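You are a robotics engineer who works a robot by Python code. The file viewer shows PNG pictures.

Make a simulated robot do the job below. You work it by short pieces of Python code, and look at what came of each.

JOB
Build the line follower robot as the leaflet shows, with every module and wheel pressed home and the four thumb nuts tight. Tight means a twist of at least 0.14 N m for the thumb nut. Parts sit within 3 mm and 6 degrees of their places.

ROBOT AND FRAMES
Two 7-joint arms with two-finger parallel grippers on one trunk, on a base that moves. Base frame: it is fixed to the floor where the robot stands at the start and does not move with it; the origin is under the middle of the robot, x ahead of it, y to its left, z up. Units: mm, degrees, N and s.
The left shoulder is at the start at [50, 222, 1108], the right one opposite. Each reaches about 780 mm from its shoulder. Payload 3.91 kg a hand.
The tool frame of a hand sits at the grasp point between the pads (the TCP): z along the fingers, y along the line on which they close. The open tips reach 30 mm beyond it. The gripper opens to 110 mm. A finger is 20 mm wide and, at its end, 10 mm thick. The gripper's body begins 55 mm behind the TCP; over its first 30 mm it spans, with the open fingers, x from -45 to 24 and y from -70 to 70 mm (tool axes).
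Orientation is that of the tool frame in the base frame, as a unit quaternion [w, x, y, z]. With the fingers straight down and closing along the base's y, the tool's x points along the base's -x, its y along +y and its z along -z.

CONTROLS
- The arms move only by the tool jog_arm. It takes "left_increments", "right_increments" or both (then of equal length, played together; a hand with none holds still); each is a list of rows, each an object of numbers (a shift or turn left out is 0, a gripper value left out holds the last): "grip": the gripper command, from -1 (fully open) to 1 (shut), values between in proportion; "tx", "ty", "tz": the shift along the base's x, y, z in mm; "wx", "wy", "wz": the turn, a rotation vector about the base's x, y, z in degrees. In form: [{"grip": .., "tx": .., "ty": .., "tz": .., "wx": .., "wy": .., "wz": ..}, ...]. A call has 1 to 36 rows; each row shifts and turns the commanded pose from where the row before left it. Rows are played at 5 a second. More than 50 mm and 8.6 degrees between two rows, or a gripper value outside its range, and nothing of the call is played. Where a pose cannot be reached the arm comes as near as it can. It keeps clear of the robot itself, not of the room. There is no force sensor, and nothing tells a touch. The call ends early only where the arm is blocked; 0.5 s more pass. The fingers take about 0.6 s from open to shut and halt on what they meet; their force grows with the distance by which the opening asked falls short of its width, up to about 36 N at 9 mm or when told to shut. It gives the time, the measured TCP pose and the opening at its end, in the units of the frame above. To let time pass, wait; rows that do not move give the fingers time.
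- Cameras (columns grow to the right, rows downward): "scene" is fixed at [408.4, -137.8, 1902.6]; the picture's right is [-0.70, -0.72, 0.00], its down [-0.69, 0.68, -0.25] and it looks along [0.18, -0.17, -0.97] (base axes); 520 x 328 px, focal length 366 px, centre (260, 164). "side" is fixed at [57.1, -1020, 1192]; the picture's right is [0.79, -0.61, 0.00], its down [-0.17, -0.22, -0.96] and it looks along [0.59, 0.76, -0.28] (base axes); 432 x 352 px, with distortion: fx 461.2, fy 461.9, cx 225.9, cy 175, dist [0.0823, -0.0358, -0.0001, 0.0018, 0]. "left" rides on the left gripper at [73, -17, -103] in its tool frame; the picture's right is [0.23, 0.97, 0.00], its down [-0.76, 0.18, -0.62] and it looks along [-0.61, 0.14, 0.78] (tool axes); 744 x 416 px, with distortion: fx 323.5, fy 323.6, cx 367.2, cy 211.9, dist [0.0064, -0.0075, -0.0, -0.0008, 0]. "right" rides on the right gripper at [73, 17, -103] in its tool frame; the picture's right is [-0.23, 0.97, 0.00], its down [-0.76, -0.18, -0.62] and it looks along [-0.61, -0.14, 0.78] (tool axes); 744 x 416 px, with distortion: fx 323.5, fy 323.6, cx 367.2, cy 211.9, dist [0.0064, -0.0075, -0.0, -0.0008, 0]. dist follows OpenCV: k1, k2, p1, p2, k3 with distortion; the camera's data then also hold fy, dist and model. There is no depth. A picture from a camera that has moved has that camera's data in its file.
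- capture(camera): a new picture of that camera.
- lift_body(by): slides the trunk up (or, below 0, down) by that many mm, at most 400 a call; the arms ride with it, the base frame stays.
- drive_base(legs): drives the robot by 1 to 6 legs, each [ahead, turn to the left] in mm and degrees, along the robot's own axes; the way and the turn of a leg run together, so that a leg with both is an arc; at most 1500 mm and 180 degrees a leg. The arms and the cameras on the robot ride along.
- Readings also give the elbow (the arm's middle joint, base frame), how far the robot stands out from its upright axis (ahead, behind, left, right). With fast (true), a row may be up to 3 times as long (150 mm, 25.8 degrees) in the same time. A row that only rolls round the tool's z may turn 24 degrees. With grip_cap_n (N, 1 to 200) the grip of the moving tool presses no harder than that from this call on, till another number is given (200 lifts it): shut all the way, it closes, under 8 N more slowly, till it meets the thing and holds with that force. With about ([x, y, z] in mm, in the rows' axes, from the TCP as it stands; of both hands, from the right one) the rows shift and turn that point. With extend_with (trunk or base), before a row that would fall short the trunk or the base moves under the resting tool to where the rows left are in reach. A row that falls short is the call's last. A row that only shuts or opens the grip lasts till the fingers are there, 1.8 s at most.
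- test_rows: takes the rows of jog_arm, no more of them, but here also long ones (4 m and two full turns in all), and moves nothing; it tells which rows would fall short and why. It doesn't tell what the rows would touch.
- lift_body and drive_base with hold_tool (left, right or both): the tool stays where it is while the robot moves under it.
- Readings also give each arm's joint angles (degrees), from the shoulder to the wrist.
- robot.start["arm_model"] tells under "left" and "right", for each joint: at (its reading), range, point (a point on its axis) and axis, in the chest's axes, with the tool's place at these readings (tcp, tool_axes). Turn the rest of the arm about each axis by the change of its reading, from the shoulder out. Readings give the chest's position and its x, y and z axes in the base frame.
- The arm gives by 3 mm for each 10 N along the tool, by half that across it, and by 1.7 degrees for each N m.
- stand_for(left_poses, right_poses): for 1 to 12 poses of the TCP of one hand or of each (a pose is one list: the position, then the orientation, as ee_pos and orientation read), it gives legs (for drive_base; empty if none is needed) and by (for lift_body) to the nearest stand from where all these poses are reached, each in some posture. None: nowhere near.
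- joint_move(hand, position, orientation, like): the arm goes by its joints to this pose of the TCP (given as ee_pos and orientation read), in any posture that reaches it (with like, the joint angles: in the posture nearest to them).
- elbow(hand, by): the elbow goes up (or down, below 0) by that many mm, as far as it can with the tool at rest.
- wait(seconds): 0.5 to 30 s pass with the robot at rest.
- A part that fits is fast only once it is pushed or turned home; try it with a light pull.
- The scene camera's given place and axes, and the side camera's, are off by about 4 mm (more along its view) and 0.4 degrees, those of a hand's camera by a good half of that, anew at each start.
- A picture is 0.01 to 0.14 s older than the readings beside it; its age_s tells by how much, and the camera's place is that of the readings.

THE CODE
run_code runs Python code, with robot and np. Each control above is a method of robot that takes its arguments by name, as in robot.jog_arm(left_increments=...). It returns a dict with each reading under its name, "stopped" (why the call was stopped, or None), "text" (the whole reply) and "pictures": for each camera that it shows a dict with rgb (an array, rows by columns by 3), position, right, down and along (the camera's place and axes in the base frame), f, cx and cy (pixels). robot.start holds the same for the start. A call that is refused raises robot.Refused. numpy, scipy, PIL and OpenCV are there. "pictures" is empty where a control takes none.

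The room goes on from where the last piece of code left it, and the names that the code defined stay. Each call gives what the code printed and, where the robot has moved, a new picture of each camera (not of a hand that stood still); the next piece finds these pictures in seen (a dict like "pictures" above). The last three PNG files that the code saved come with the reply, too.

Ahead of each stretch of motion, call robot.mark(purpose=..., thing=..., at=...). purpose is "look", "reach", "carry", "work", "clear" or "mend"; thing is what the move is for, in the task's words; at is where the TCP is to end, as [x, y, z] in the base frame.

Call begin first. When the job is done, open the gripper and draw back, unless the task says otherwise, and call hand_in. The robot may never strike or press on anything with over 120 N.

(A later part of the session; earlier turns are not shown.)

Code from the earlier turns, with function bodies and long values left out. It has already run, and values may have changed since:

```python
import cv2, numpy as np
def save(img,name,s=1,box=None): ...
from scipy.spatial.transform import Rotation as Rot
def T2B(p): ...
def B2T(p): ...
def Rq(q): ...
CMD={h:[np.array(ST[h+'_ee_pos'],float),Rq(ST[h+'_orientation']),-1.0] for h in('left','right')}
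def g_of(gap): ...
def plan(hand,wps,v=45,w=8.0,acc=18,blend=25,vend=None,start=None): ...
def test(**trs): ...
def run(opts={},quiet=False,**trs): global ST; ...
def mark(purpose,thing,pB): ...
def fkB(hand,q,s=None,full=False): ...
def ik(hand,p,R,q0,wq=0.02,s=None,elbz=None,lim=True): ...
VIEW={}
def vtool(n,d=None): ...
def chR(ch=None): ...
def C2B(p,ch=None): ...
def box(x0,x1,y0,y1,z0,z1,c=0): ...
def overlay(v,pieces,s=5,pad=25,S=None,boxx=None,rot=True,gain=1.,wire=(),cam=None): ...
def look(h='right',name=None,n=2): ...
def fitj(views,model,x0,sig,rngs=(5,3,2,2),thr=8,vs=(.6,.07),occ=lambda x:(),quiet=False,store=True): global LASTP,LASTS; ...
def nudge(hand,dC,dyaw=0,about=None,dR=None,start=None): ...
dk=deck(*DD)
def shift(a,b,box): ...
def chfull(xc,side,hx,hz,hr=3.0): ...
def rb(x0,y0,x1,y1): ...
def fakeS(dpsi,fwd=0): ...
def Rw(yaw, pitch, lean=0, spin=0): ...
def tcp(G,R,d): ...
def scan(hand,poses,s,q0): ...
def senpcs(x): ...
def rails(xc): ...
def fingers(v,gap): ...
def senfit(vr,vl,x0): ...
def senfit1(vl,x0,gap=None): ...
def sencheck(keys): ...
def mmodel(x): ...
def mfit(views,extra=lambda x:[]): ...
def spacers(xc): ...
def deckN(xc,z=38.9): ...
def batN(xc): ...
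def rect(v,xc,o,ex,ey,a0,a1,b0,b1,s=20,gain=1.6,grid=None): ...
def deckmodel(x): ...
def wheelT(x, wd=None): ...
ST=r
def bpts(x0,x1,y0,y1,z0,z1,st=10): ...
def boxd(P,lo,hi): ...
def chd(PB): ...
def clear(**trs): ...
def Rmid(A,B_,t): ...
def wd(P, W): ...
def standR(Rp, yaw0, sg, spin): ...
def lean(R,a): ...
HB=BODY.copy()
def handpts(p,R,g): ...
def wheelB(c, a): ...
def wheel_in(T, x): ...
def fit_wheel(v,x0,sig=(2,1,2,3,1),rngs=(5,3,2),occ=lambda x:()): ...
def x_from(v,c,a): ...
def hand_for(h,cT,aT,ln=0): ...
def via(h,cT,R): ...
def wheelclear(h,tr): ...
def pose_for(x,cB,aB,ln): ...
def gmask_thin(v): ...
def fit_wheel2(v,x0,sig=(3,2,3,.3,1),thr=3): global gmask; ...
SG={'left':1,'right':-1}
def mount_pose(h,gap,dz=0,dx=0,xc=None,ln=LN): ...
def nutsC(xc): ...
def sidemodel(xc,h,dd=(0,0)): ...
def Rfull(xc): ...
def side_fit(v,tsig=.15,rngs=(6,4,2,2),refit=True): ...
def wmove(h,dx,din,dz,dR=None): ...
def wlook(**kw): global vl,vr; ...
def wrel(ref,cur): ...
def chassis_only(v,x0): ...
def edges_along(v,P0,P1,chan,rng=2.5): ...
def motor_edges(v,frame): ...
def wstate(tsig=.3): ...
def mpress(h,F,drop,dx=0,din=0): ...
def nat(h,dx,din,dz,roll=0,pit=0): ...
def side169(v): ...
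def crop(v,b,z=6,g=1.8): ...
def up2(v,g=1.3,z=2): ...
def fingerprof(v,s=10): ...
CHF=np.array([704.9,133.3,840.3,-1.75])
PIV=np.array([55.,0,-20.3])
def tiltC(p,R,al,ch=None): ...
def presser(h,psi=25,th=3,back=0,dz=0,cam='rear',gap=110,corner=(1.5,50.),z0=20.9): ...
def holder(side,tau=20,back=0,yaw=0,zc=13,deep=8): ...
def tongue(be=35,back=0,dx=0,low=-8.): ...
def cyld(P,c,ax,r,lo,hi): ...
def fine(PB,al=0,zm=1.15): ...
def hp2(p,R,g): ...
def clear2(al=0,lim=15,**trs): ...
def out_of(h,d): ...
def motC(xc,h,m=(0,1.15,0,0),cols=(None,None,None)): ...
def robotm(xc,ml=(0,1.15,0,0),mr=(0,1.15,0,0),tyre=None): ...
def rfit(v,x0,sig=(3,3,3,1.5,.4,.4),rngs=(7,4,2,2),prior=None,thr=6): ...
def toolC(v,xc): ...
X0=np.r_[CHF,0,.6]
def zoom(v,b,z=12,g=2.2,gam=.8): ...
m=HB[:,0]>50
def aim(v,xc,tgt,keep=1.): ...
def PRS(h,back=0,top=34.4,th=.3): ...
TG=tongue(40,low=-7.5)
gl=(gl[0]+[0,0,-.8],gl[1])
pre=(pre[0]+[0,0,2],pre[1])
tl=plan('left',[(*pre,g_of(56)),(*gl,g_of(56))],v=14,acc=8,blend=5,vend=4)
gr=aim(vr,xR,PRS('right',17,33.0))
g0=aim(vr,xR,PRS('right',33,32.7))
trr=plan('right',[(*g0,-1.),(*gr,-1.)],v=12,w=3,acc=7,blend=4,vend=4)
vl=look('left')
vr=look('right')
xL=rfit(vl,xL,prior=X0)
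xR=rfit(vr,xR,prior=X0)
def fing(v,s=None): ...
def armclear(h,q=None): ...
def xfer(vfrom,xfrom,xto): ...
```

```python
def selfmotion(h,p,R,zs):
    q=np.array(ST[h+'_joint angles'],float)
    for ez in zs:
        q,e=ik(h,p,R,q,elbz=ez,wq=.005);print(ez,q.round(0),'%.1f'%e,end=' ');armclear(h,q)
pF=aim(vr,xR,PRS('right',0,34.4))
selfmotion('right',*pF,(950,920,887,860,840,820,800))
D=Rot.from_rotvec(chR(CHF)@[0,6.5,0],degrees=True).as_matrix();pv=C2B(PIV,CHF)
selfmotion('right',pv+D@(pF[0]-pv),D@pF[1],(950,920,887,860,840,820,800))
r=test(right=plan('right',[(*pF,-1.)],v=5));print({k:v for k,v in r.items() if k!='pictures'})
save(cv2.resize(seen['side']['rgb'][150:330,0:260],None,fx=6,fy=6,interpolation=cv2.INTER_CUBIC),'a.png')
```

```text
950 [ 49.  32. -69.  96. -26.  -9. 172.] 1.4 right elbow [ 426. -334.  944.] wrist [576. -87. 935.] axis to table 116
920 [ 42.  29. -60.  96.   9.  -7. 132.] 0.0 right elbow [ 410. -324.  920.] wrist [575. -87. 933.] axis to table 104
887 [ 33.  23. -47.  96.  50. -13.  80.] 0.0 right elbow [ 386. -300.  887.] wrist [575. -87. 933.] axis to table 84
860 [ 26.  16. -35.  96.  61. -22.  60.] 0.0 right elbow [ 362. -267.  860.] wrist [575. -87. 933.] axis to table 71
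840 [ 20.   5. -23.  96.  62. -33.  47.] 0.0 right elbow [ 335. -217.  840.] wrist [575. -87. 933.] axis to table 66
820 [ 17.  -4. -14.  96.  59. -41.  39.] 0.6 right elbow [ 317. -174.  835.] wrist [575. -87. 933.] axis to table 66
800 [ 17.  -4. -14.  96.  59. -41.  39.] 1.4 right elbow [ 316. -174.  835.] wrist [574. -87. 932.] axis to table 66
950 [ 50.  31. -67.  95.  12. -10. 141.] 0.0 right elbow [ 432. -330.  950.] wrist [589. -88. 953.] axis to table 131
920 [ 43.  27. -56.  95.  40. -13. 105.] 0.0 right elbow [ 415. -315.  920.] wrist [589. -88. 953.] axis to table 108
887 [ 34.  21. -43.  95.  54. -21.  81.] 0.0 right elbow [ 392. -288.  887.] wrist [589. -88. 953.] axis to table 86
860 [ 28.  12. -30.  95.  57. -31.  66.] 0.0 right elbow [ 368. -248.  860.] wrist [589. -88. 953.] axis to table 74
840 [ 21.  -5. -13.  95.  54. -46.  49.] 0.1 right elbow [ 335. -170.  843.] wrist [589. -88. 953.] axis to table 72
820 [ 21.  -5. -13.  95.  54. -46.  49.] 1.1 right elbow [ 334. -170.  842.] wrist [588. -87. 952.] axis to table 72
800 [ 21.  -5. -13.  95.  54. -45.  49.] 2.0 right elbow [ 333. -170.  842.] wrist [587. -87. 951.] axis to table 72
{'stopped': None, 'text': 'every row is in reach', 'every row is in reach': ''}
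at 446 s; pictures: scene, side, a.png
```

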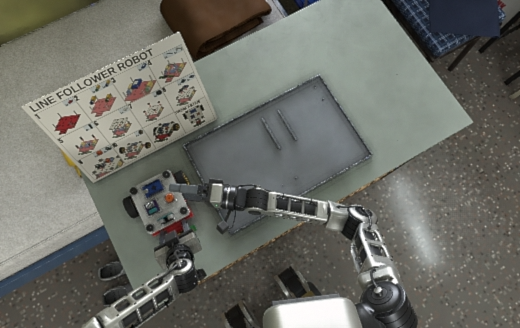

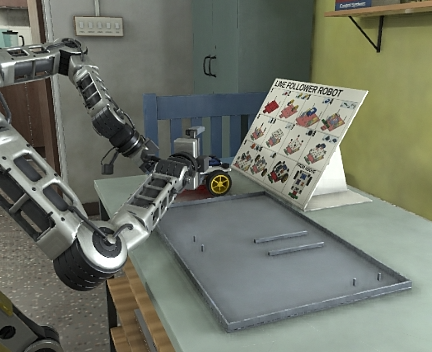

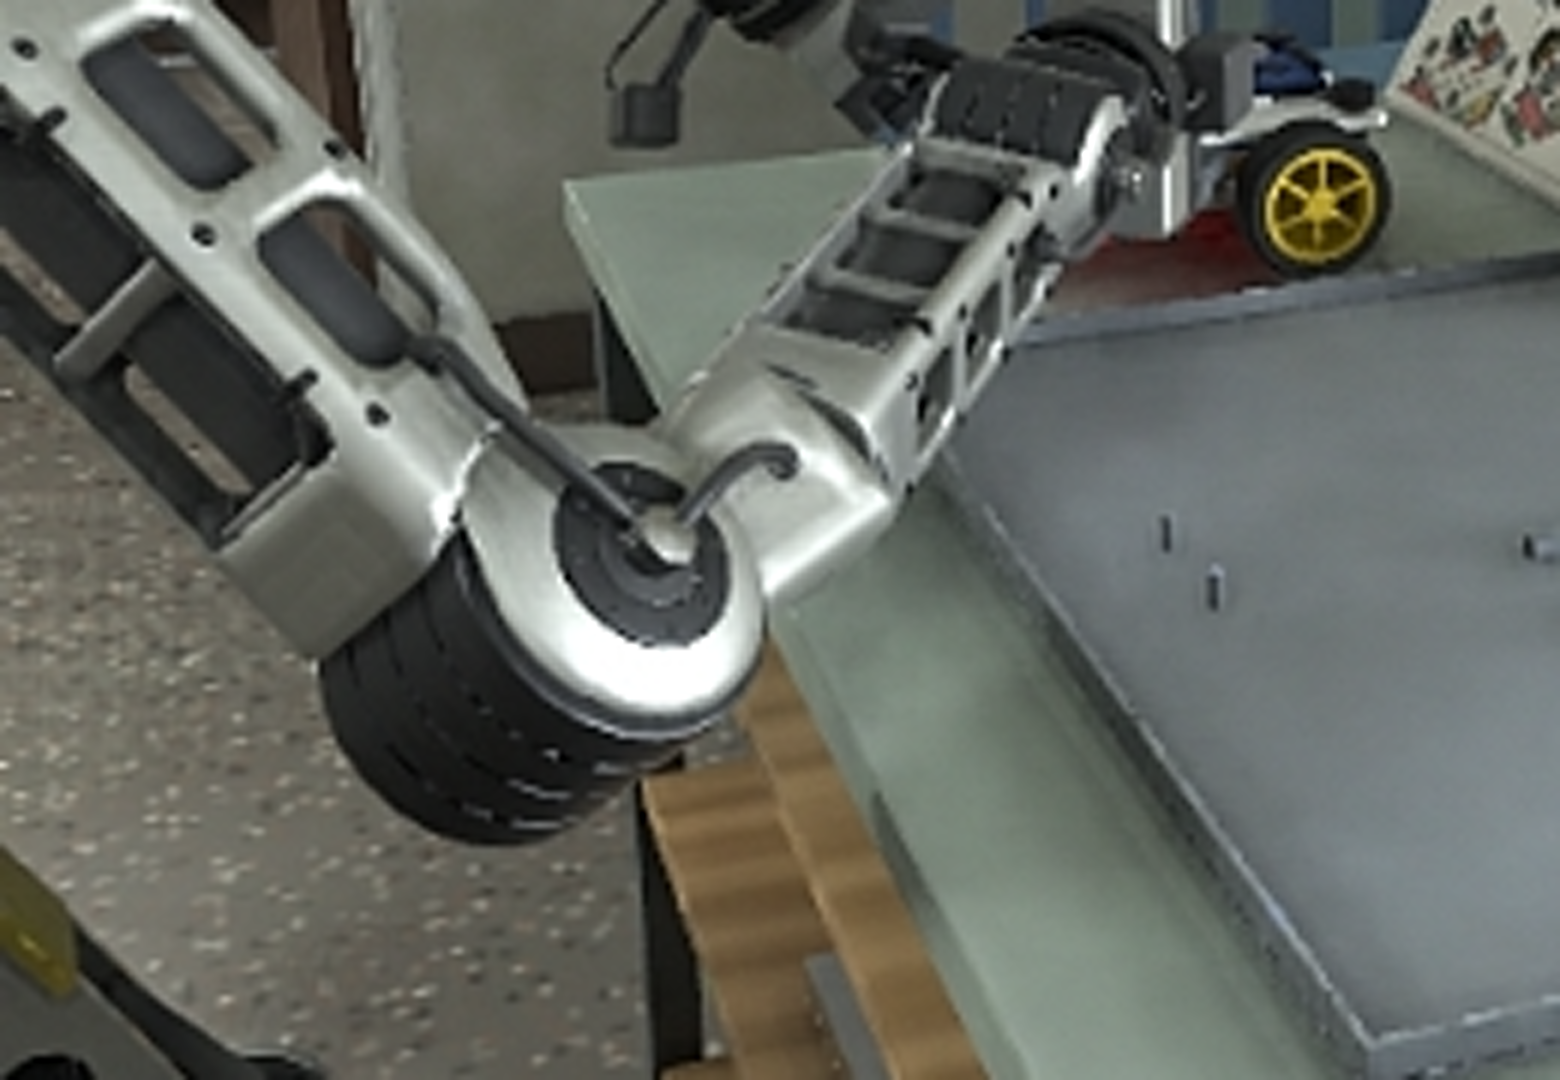

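```python
pl_=nudge('left',(.8,-.8,0))
gr=nudge('right',(-.3,0,1.8))
mark('mend','chassis tongue',pl_[0])
run(left=[(*pl_,g_of(47)),(*pl_,1.),(*pl_,1.)],right=plan('right',[(*gr,-1.)],v=1,acc=1))
def both(tl_=None,tr_=None,ph='right',al=0,show=True,sig=(3,3,3,1.5,.4,.4)):
    global vl,vr,xL,xR
    vl=look('left');vr=look('right');pr=XP(al)
    xL=rfit(vl,xL,prior=pr,sig=sig);xR=rfit(vr,xR,prior=pr,sig=sig)
    for v,x,tgt in((vl,xL,tl_),(vr,xR,tr_)):
        p,R=toolC(v,x);print(v,'in chassis',p,'off',p-tgt[0],Rot.from_matrix(R@tgt[1].T).as_rotvec(degrees=True),'gap',VIEW[v]['gap'])
    if show:
        vp_,xp_,vh_,xh__=(vr,xR,vl,xL) if ph=='right' else (vl,xL,vr,xR)
        save(overlay(vh_,robotm(xh__)[:5],4,boxx=(130,60,600,300),gain=1.5),'a.png')
        save(overlay(vp_,robotm(xp_)[:3]+motC(xp_,ph)[2:4],6,boxx=(60,60,340,300) if ph=='right' else (404,60,684,300),gain=2,rot=False),'b.png')
def XP(al):
    D=Rot.from_rotvec([0,al,0],degrees=True).as_matrix();return np.r_[B2T(C2B(PIV-D@PIV,CHF)),CHF[3],0,.4+al]
both(TG,PRS('right',17,34.4));armclear('right')
```

```text
left T [608.39 136.05 862.3 ] read-cmd [-0.44  1.85 -0.57] rot [ 0.06 -0.18 -0.06] gap 43.1 q [100.1, 29.4, -123.0, 117.7, 39.0, -63.0, 103.2]
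right T [678.    52.38 930.7 ] read-cmd [-0.36 -0.22 -1.56] rot [-0.04 -0.06 -0.08] gap 110.1 q [31.7, 26.5, -47.0, 99.5, 49.8, -12.3, 81.7]
fit [704.53 133.79 840.69  -1.93   0.08  -0.05] {'L401': (294, 0.43)}
fit [703.93 132.73 841.6   -1.82   0.32   0.21] {'R402': (157, 0.09)}
L401 in chassis [-96.45  -0.24  22.17] off [ 0.17 -0.24  0.26] [ 0.27 -0.15  0.18] gap 43.1
R402 in chassis [-23.54 -80.92  89.47] off [ 0.91  0.06 -0.18] [-0.19  0.02  0.28] gap 110.1
right elbow [ 377. -316.  887.] wrist [ 564. -101.  932.] axis to table 86
at 447 s; pictures: scene, left, side, a.png, b.png
```

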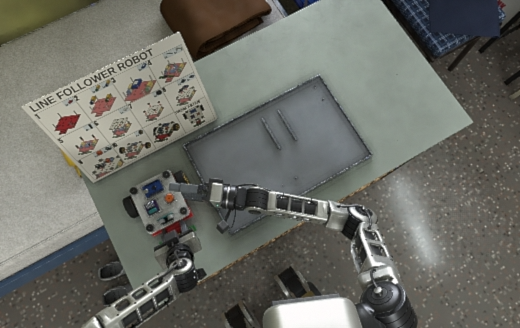

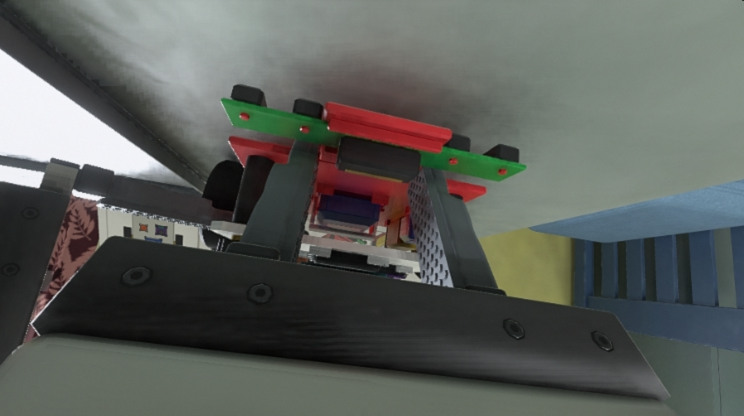

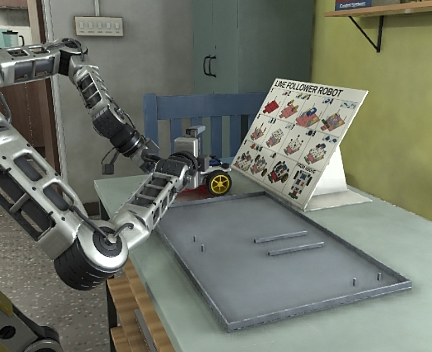

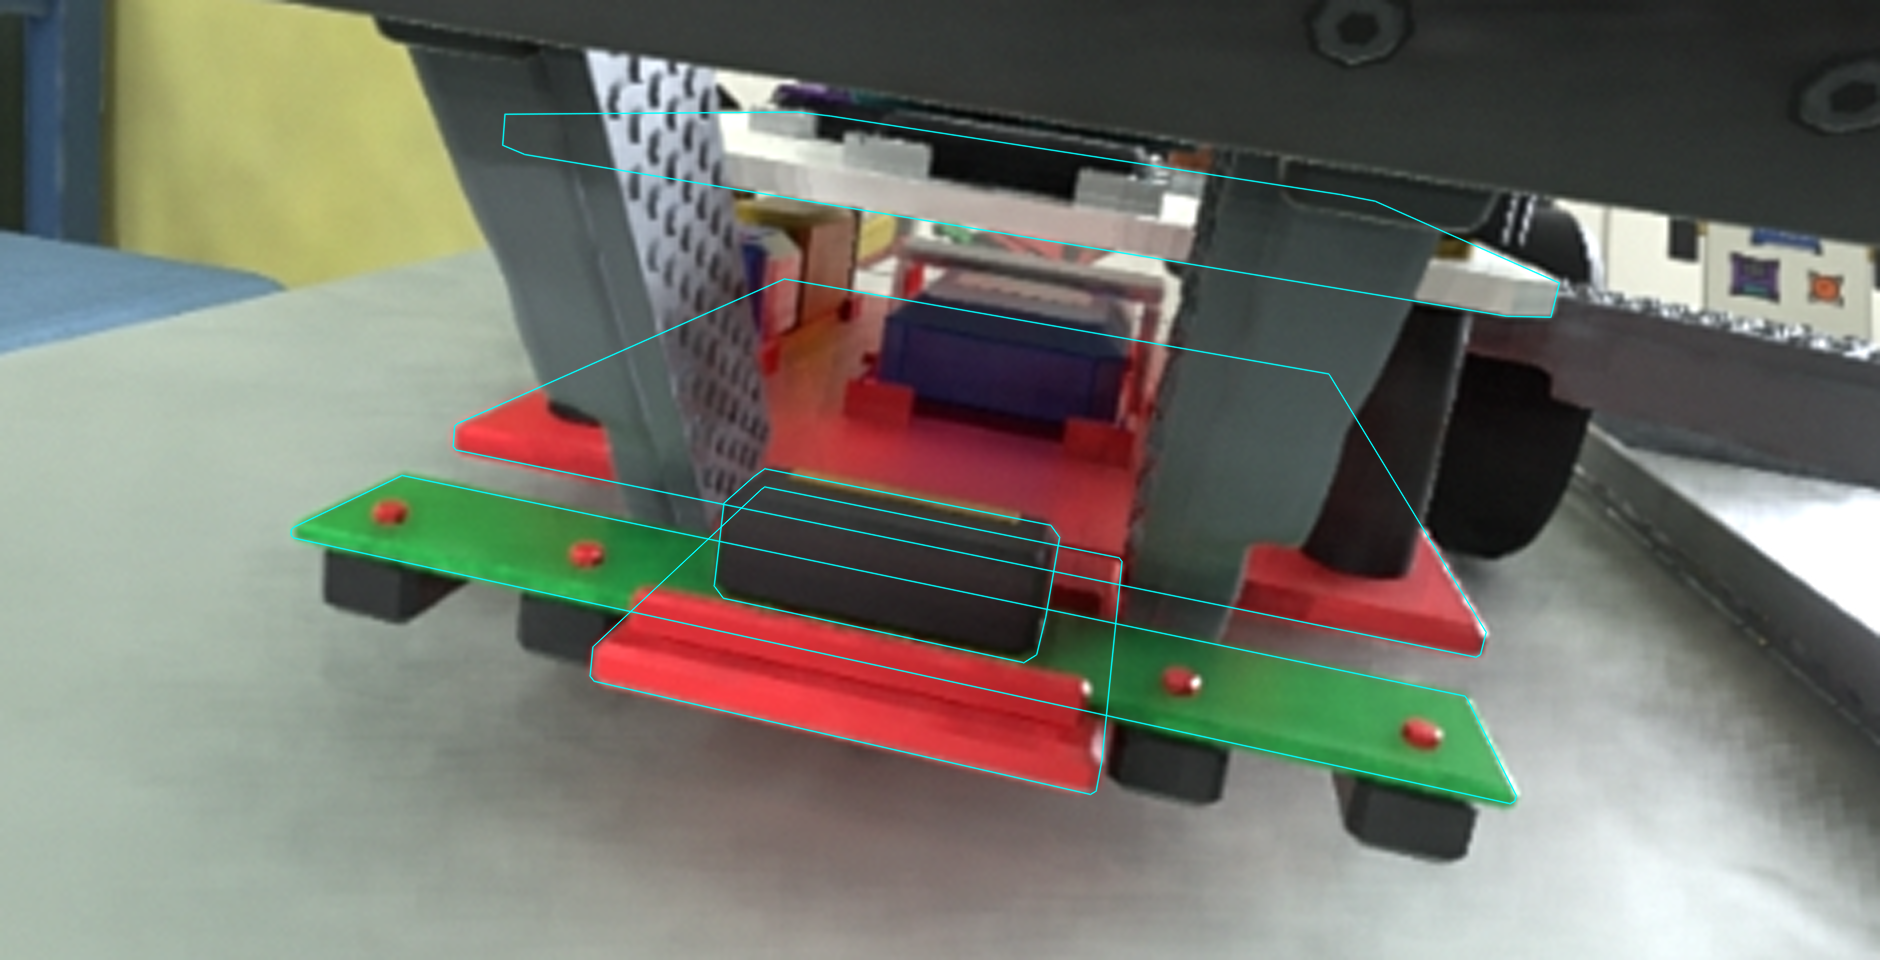

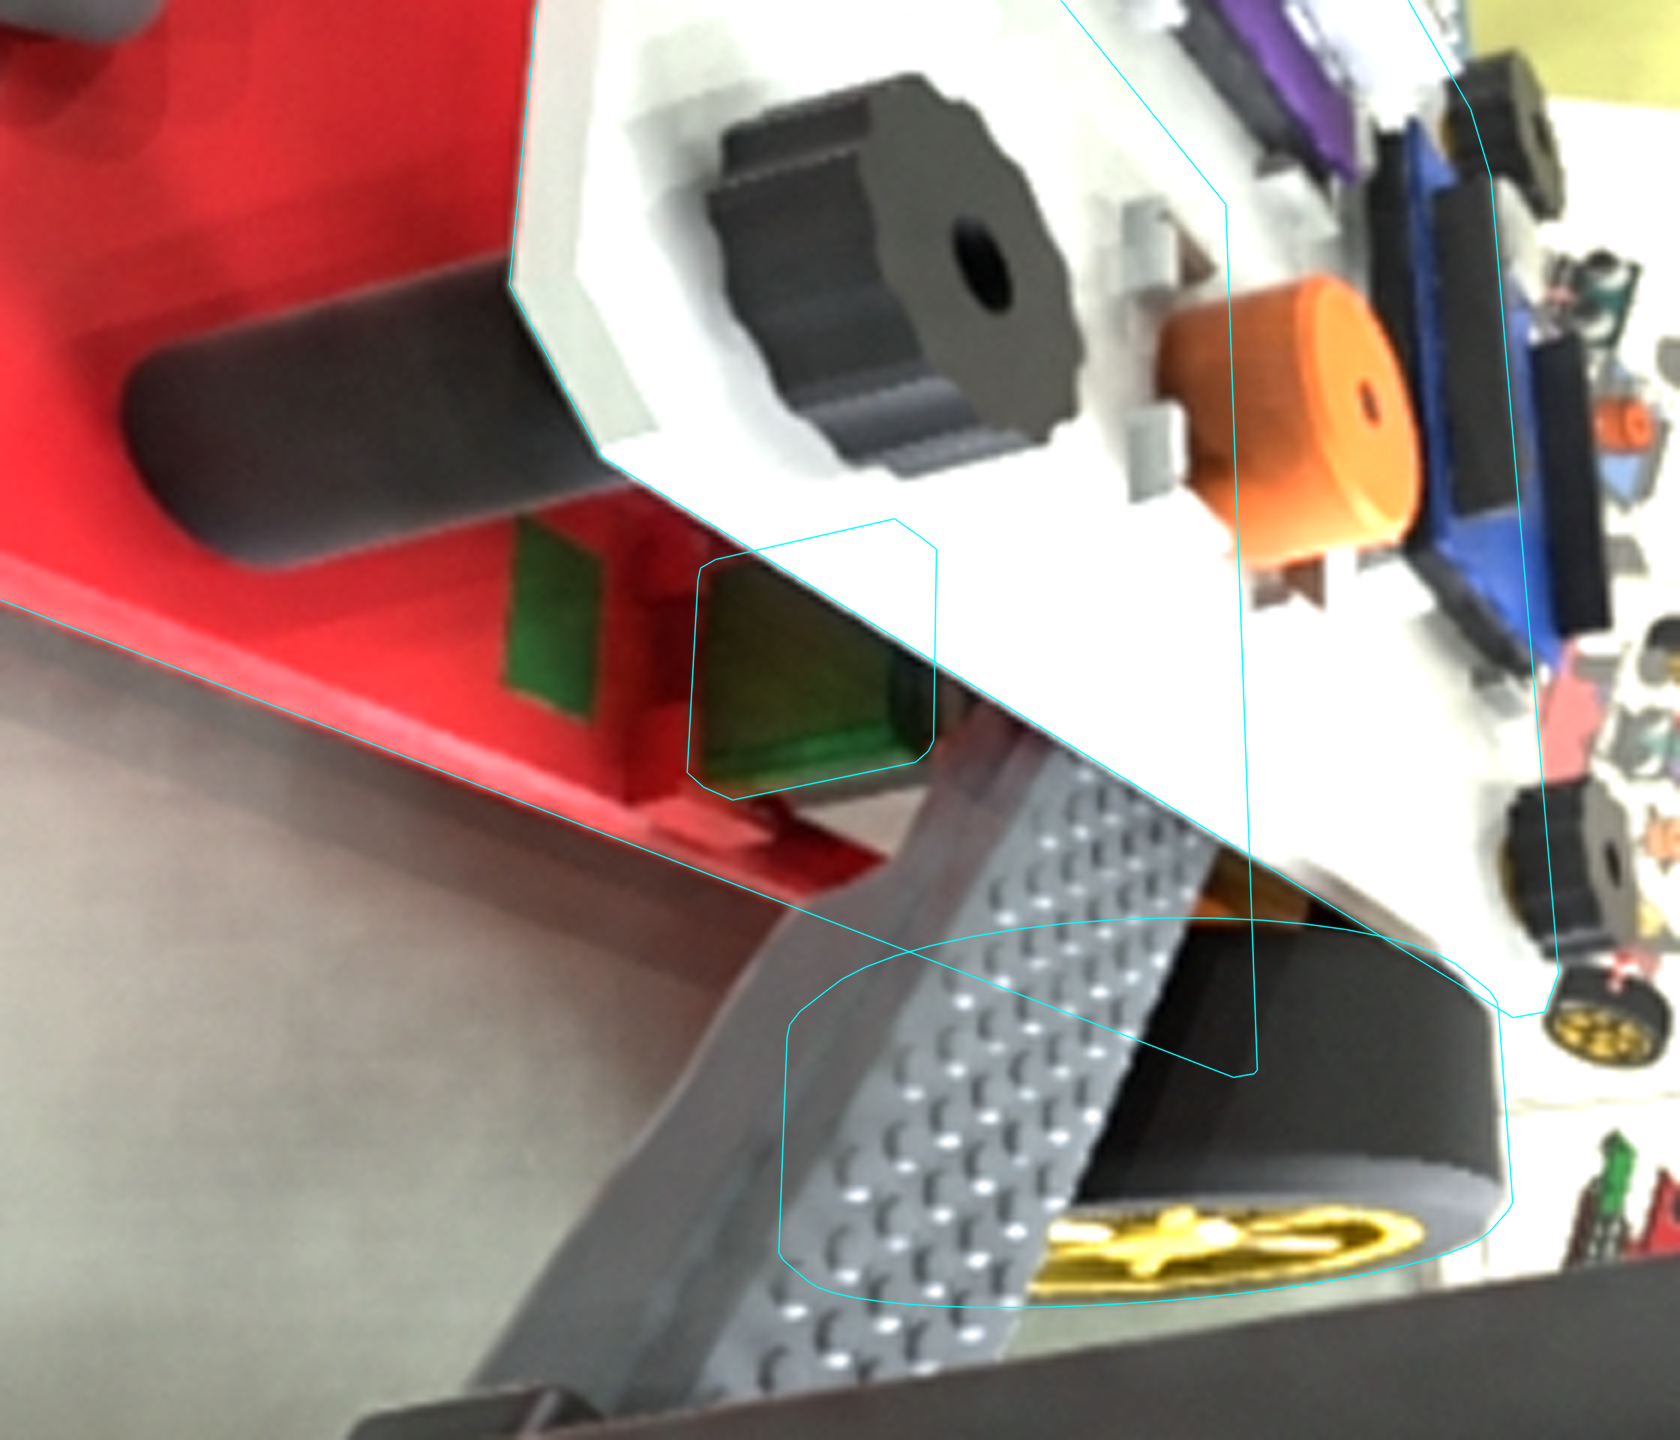

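```python
def corr(h,v,xc,tgt,rot=0.):
    p,R=toolC(v,xc);Rc=Rfull(xc);P,Rr,g=CMD[h]
    dR=Rot.from_rotvec(rot*Rc@Rot.from_matrix(tgt[1]@R.T).as_rotvec()).as_matrix()
    return P+Rc@(tgt[0]-p),dR@Rr
gr=corr('right',vr,xR,PRS('right',0,34.4))
mark('mend','right motor',gr[0]);vQ0=(vl,vr)
run(right=plan('right',[(*gr,-1.)],v=4,acc=3))
both(TG,PRS('right',0,34.4));armclear('right');vQ1=(vl,vr)
```

```text
right T [686.8   65.33 929.5 ] read-cmd [-0.83 -0.84 -2.9 ] rot [-0.13 -0.13  0.18] gap 110.1 q [33.4, 24.0, -47.7, 96.6, 49.7, -12.6, 81.3]
fit [705.04 135.65 840.56  -1.61  -0.06   0.1 ] {'L403': (295, 0.47)}
fit [705.46 134.44 841.63  -1.32   0.2    0.11] {'R404': (176, 0.07)}
L403 in chassis [-96.4   -0.16  22.09] off [ 0.22 -0.16  0.19] [ 0.3  -0.3   0.21] gap 43.1
R404 in chassis [-16.68 -69.17  89.22] off [-1.97 -2.11 -0.34] [-0.23  0.07 -0.06] gap 110.1
right elbow [ 385. -303.  888.] wrist [573. -88. 932.] axis to table 84
at 449 s; pictures: scene, right, side, a.png, b.png
```

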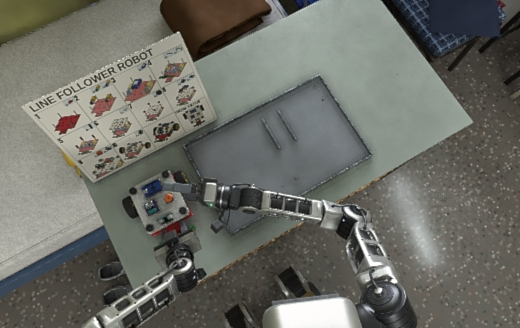

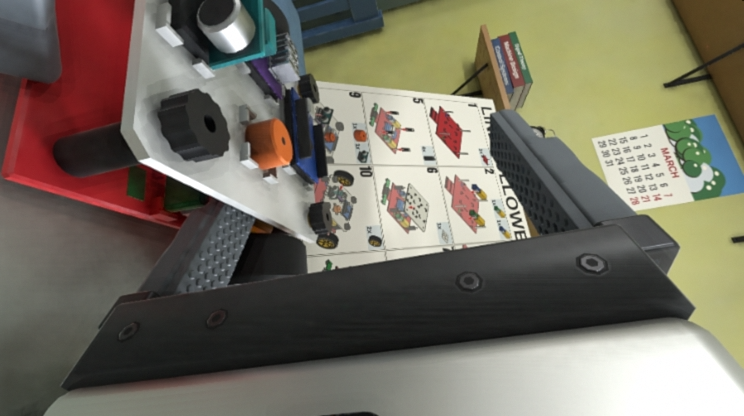

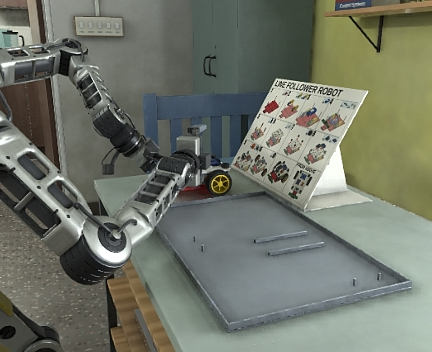

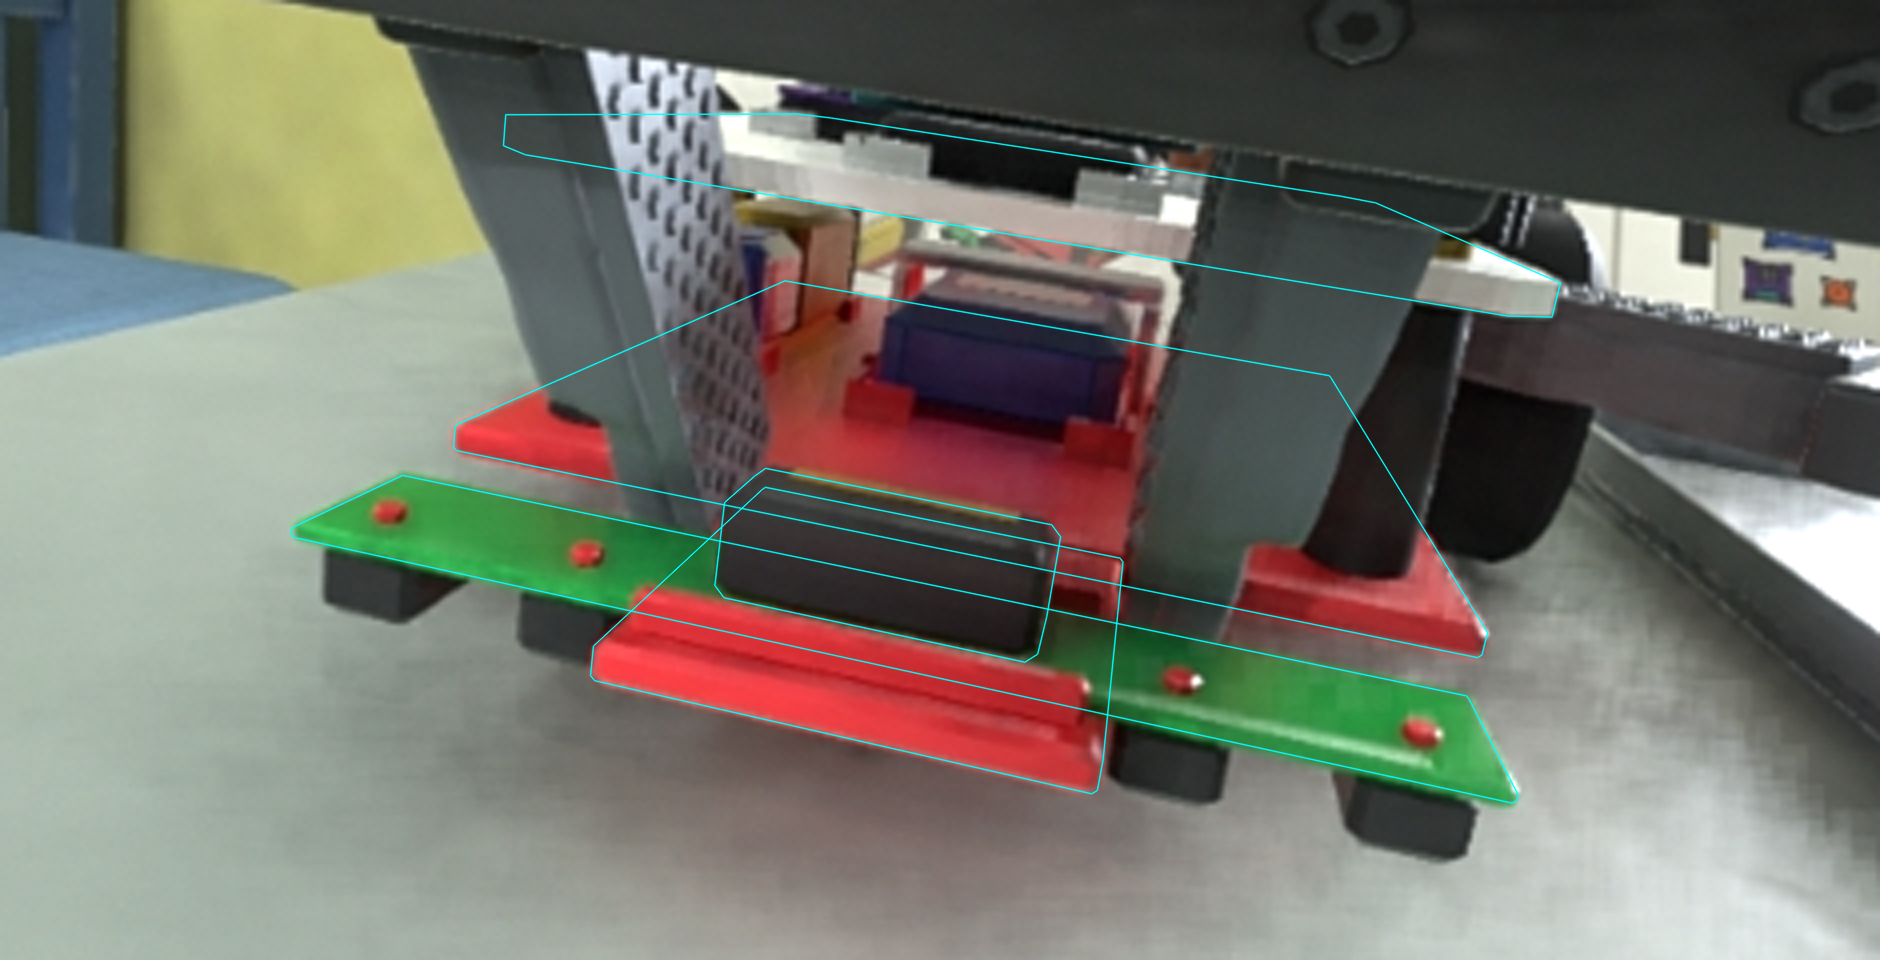

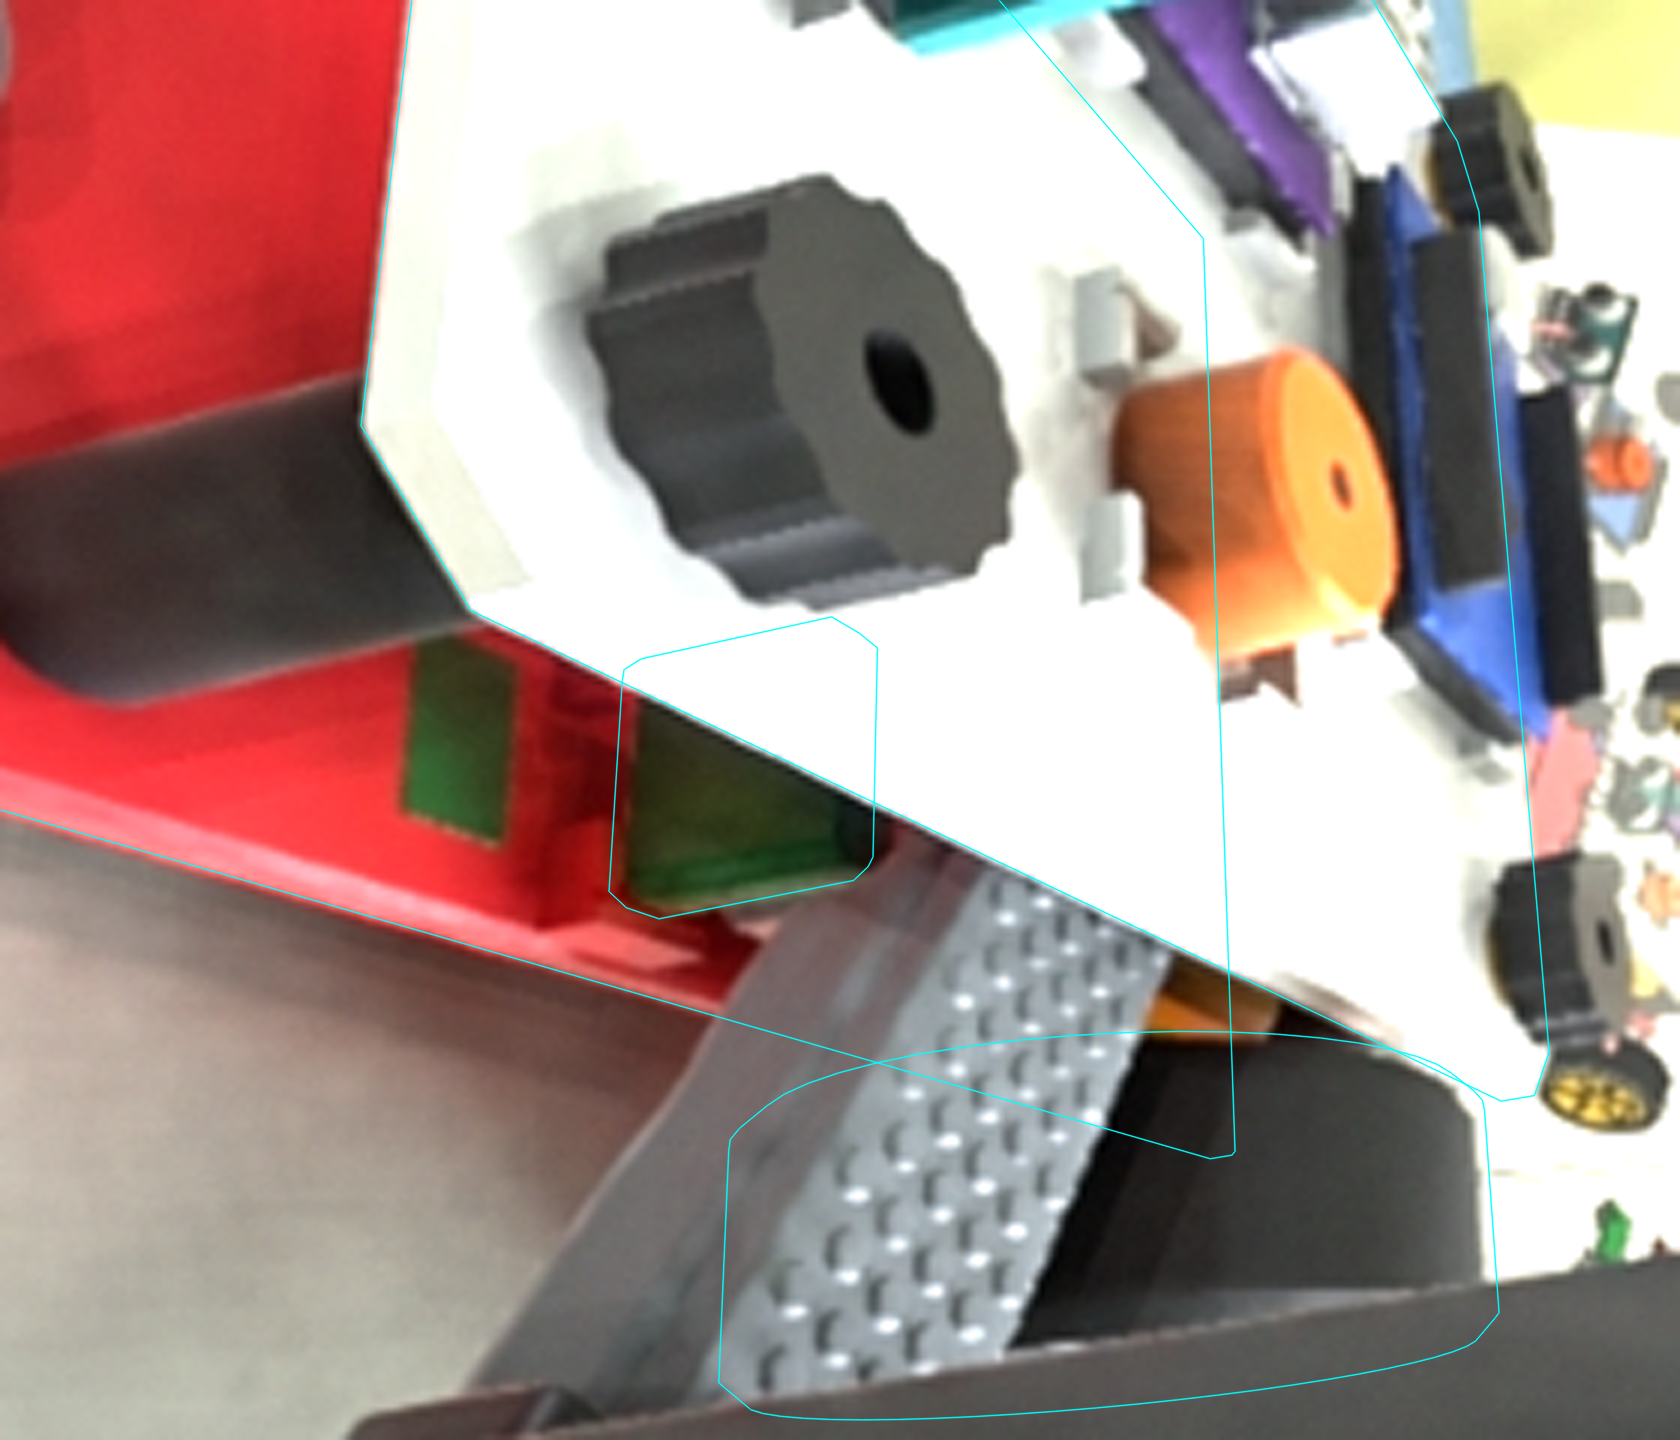

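```python
a,b=vQ0[0],vQ1[0]
for k,bx in dict(wheelR=(200,158,238,192),plateR=(222,130,250,150),deckR=(205,222,245,240),bat=(320,190,385,230),motL=(385,212,412,248),sens=(225,85,270,125)).items():
    print(k,shift(a,b,bx).round(2))
xq0=rfit(vQ0[1],XP(0),prior=XP(0));xq1=xR.copy()
save(np.hstack([zoom(v,(195,140,265,245),10,2.5) for v in(a,b)])[::-1,::-1].copy(),'a.png')
save(np.hstack([rect(v,x,(-23,0,0),(0,-1,0),(0,0,1),35,72,-5,30,s=22,gain=3,grid=[0,5,10,20]) for v,x in((vQ0[1],xq0),(vQ1[1],xq1))]),'b.png')
print(B2T(ST['left_ee_pos']),B2T(np.array(ST['left_ee_pos'])-CMD['left'][0]),B2T(Rot.from_matrix(Rq(ST['left_orientation'])@CMD['left'][1].T).as_rotvec(degrees=True)))
```

```text
wheelR [-0.48 -0.72]
plateR [-0.14 -0.62]
deckR [ 0.09 -0.04]
bat [ 0.08 -0.17]
motL [ 0.04 -0.28]
sens [-0.21 -0.08]
fit [703.93 132.73 841.6   -1.82   0.32   0.21] {'R402': (157, 0.09)}
[610.08 137.11 863.4 ] [1.24 2.91 0.53] [-0.06 -0.16  0.28]
at 449 s; pictures: a.png, b.png
```

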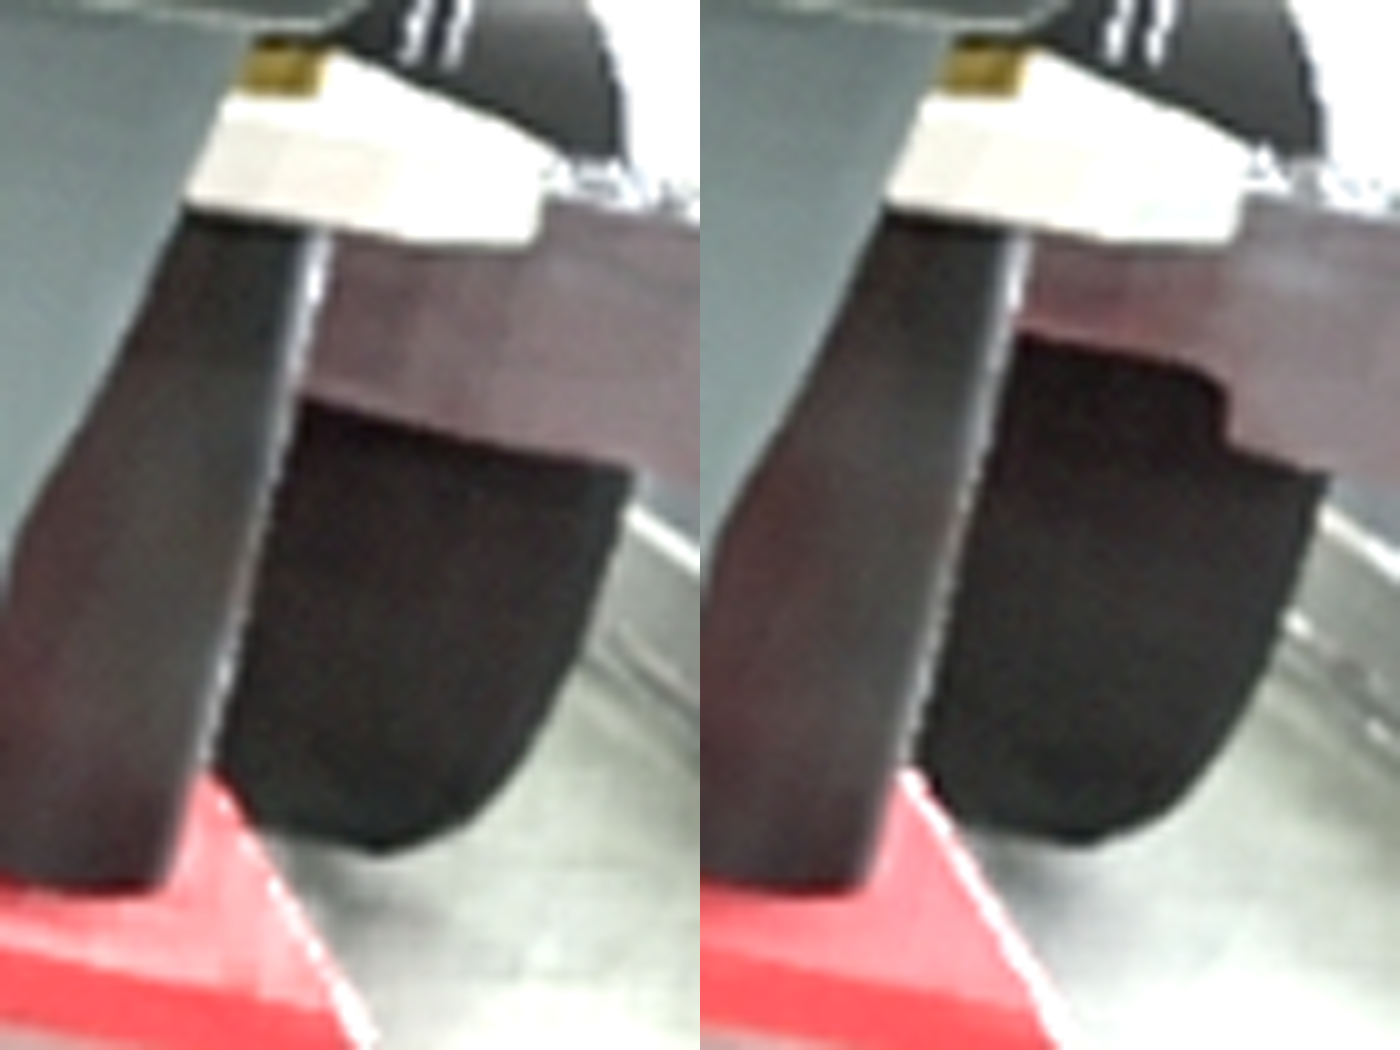

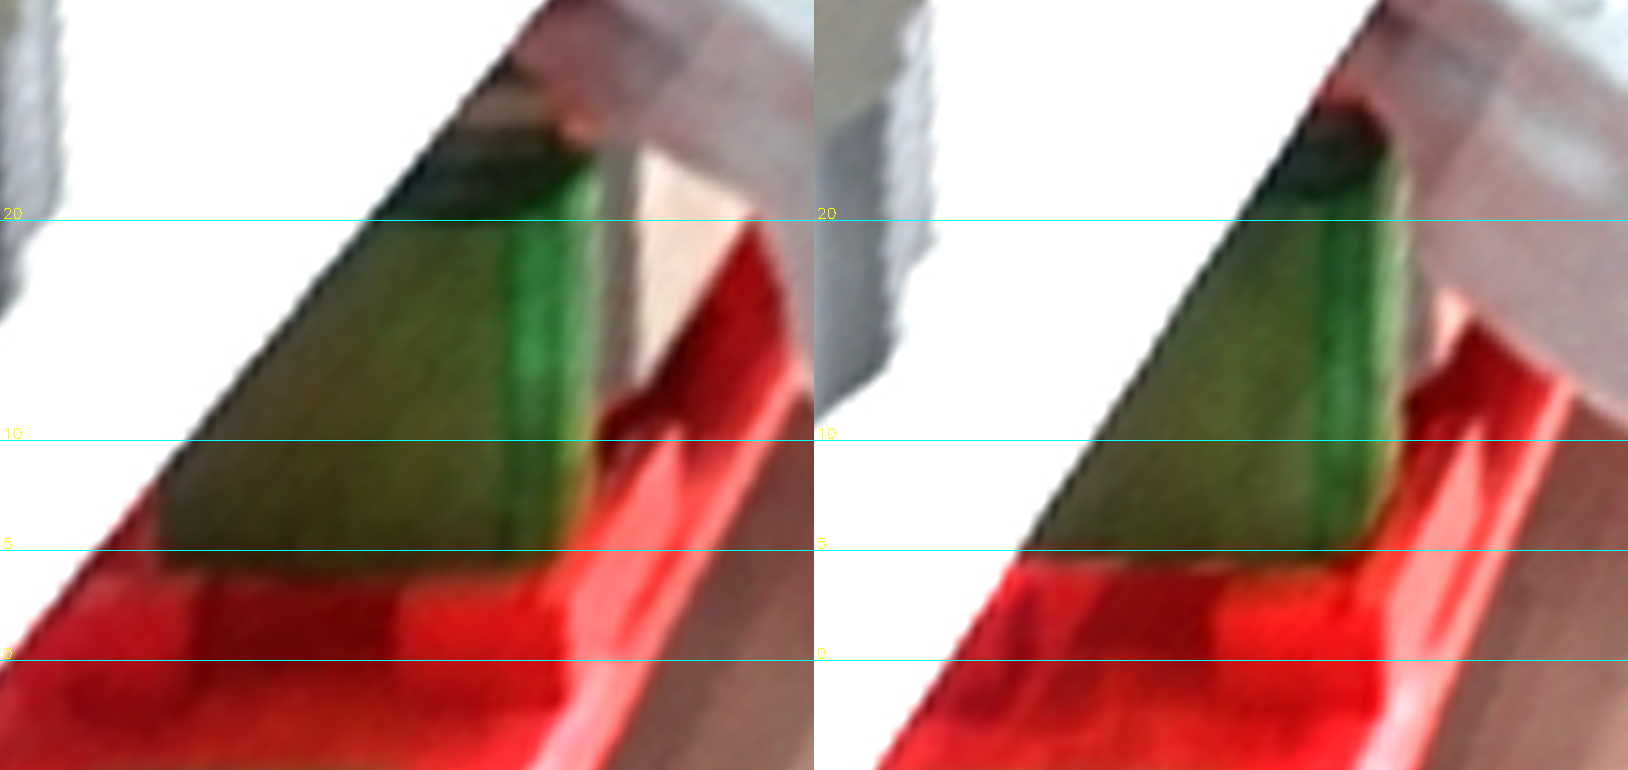

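```python
CHF0=CHF.copy();CHF=np.array([705.6,135.0,840.3,-1.40])
def tiltrows(h,start,a0,a1,n,extra=(0,0,0)):
    pv=C2B(PIV,CHF);p,R,g=start;out=[]
    for k in range(1,n+1):
        t=k/n;s=t*t*(3-2*t)*.6+t*.4;D=Rot.from_rotvec(chR(CHF)@[0,(a1-a0)*s,0],degrees=True).as_matrix()
        out.append((pv+D@(p+chR(CHF)@np.array(extra,float)*s-pv),D@R,g))
    return out
l0=(*nudge('left',(.6,1.1,0),dyaw=.3),1.);r0=(*nudge('right',(-.3,-.5,0)),-1.)
AL=6.5
tl=[l0]+tiltrows('left',l0,0,AL,6,(0,0,1.0));trr=[r0]+tiltrows('right',r0,0,AL,6,(0,0,-.6))
print(test(left=tl,right=trr)['text'][:200]);mark('mend','right motor',trr[-1][0])
run(left=tl,right=trr)
xL=XP(AL)+(xL-XP(0))*[0,0,1,0,0,0];xR=XP(AL)+(xR-XP(0))*[0,0,1,0,0,0]
both(TG,PRS('right',0,34.4),al=AL,sig=(3,3,3,1.5,1,1));armclear('right');vQ2=(vl,vr);xq2=xR.copy()
def caps(lst,h='right'):
    sg=SG[h];return np.hstack([rect(v,x,(-23,0,0),(0,sg,0),(0,0,1),40,66,-5,28,s=20,gain=3,grid=[0,5,10,20]) for v,x in lst])
save(caps([(vQ0[1],xq0),(vQ1[1],xq1),(vQ2[1],xq2)]),'c.png')
```

```text
every row is in reach
left T [615.11 138.43 879.2 ] read-cmd [-0.29  3.29 -1.49] rot [-0.    0.16 -0.16] gap 43.1 q [105.2, 28.9, -122.0, 114.3, 54.5, -59.4, 94.1]
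right T [699.11  64.53 938.4 ] read-cmd [-1.33 -0.83 -0.78] rot [ 0.25 -0.04  0.12] gap 110.0 q [36.0, 22.9, -45.7, 95.6, 52.4, -19.1, 85.2]
fit [707.5  135.7  847.65  -1.73   0.05   5.99] {'L405': (285, 0.45)}
fit [707.9  134.13 849.22  -1.67   0.36   6.23] {'R406': (169, 0.08)}
L405 in chassis [-96.1   -0.12  22.29] off [ 0.52 -0.12  0.38] [0.16 0.59 0.13] gap 43.1
R406 in chassis [-15.51 -69.32  88.89] off [-0.81 -2.26 -0.66] [-0.02  0.5   0.25] gap 110.0
right elbow [ 398. -296.  893.] wrist [588. -88. 952.] axis to table 89
at 451 s; pictures: scene, right, left, side, a.png, b.png, c.png
```

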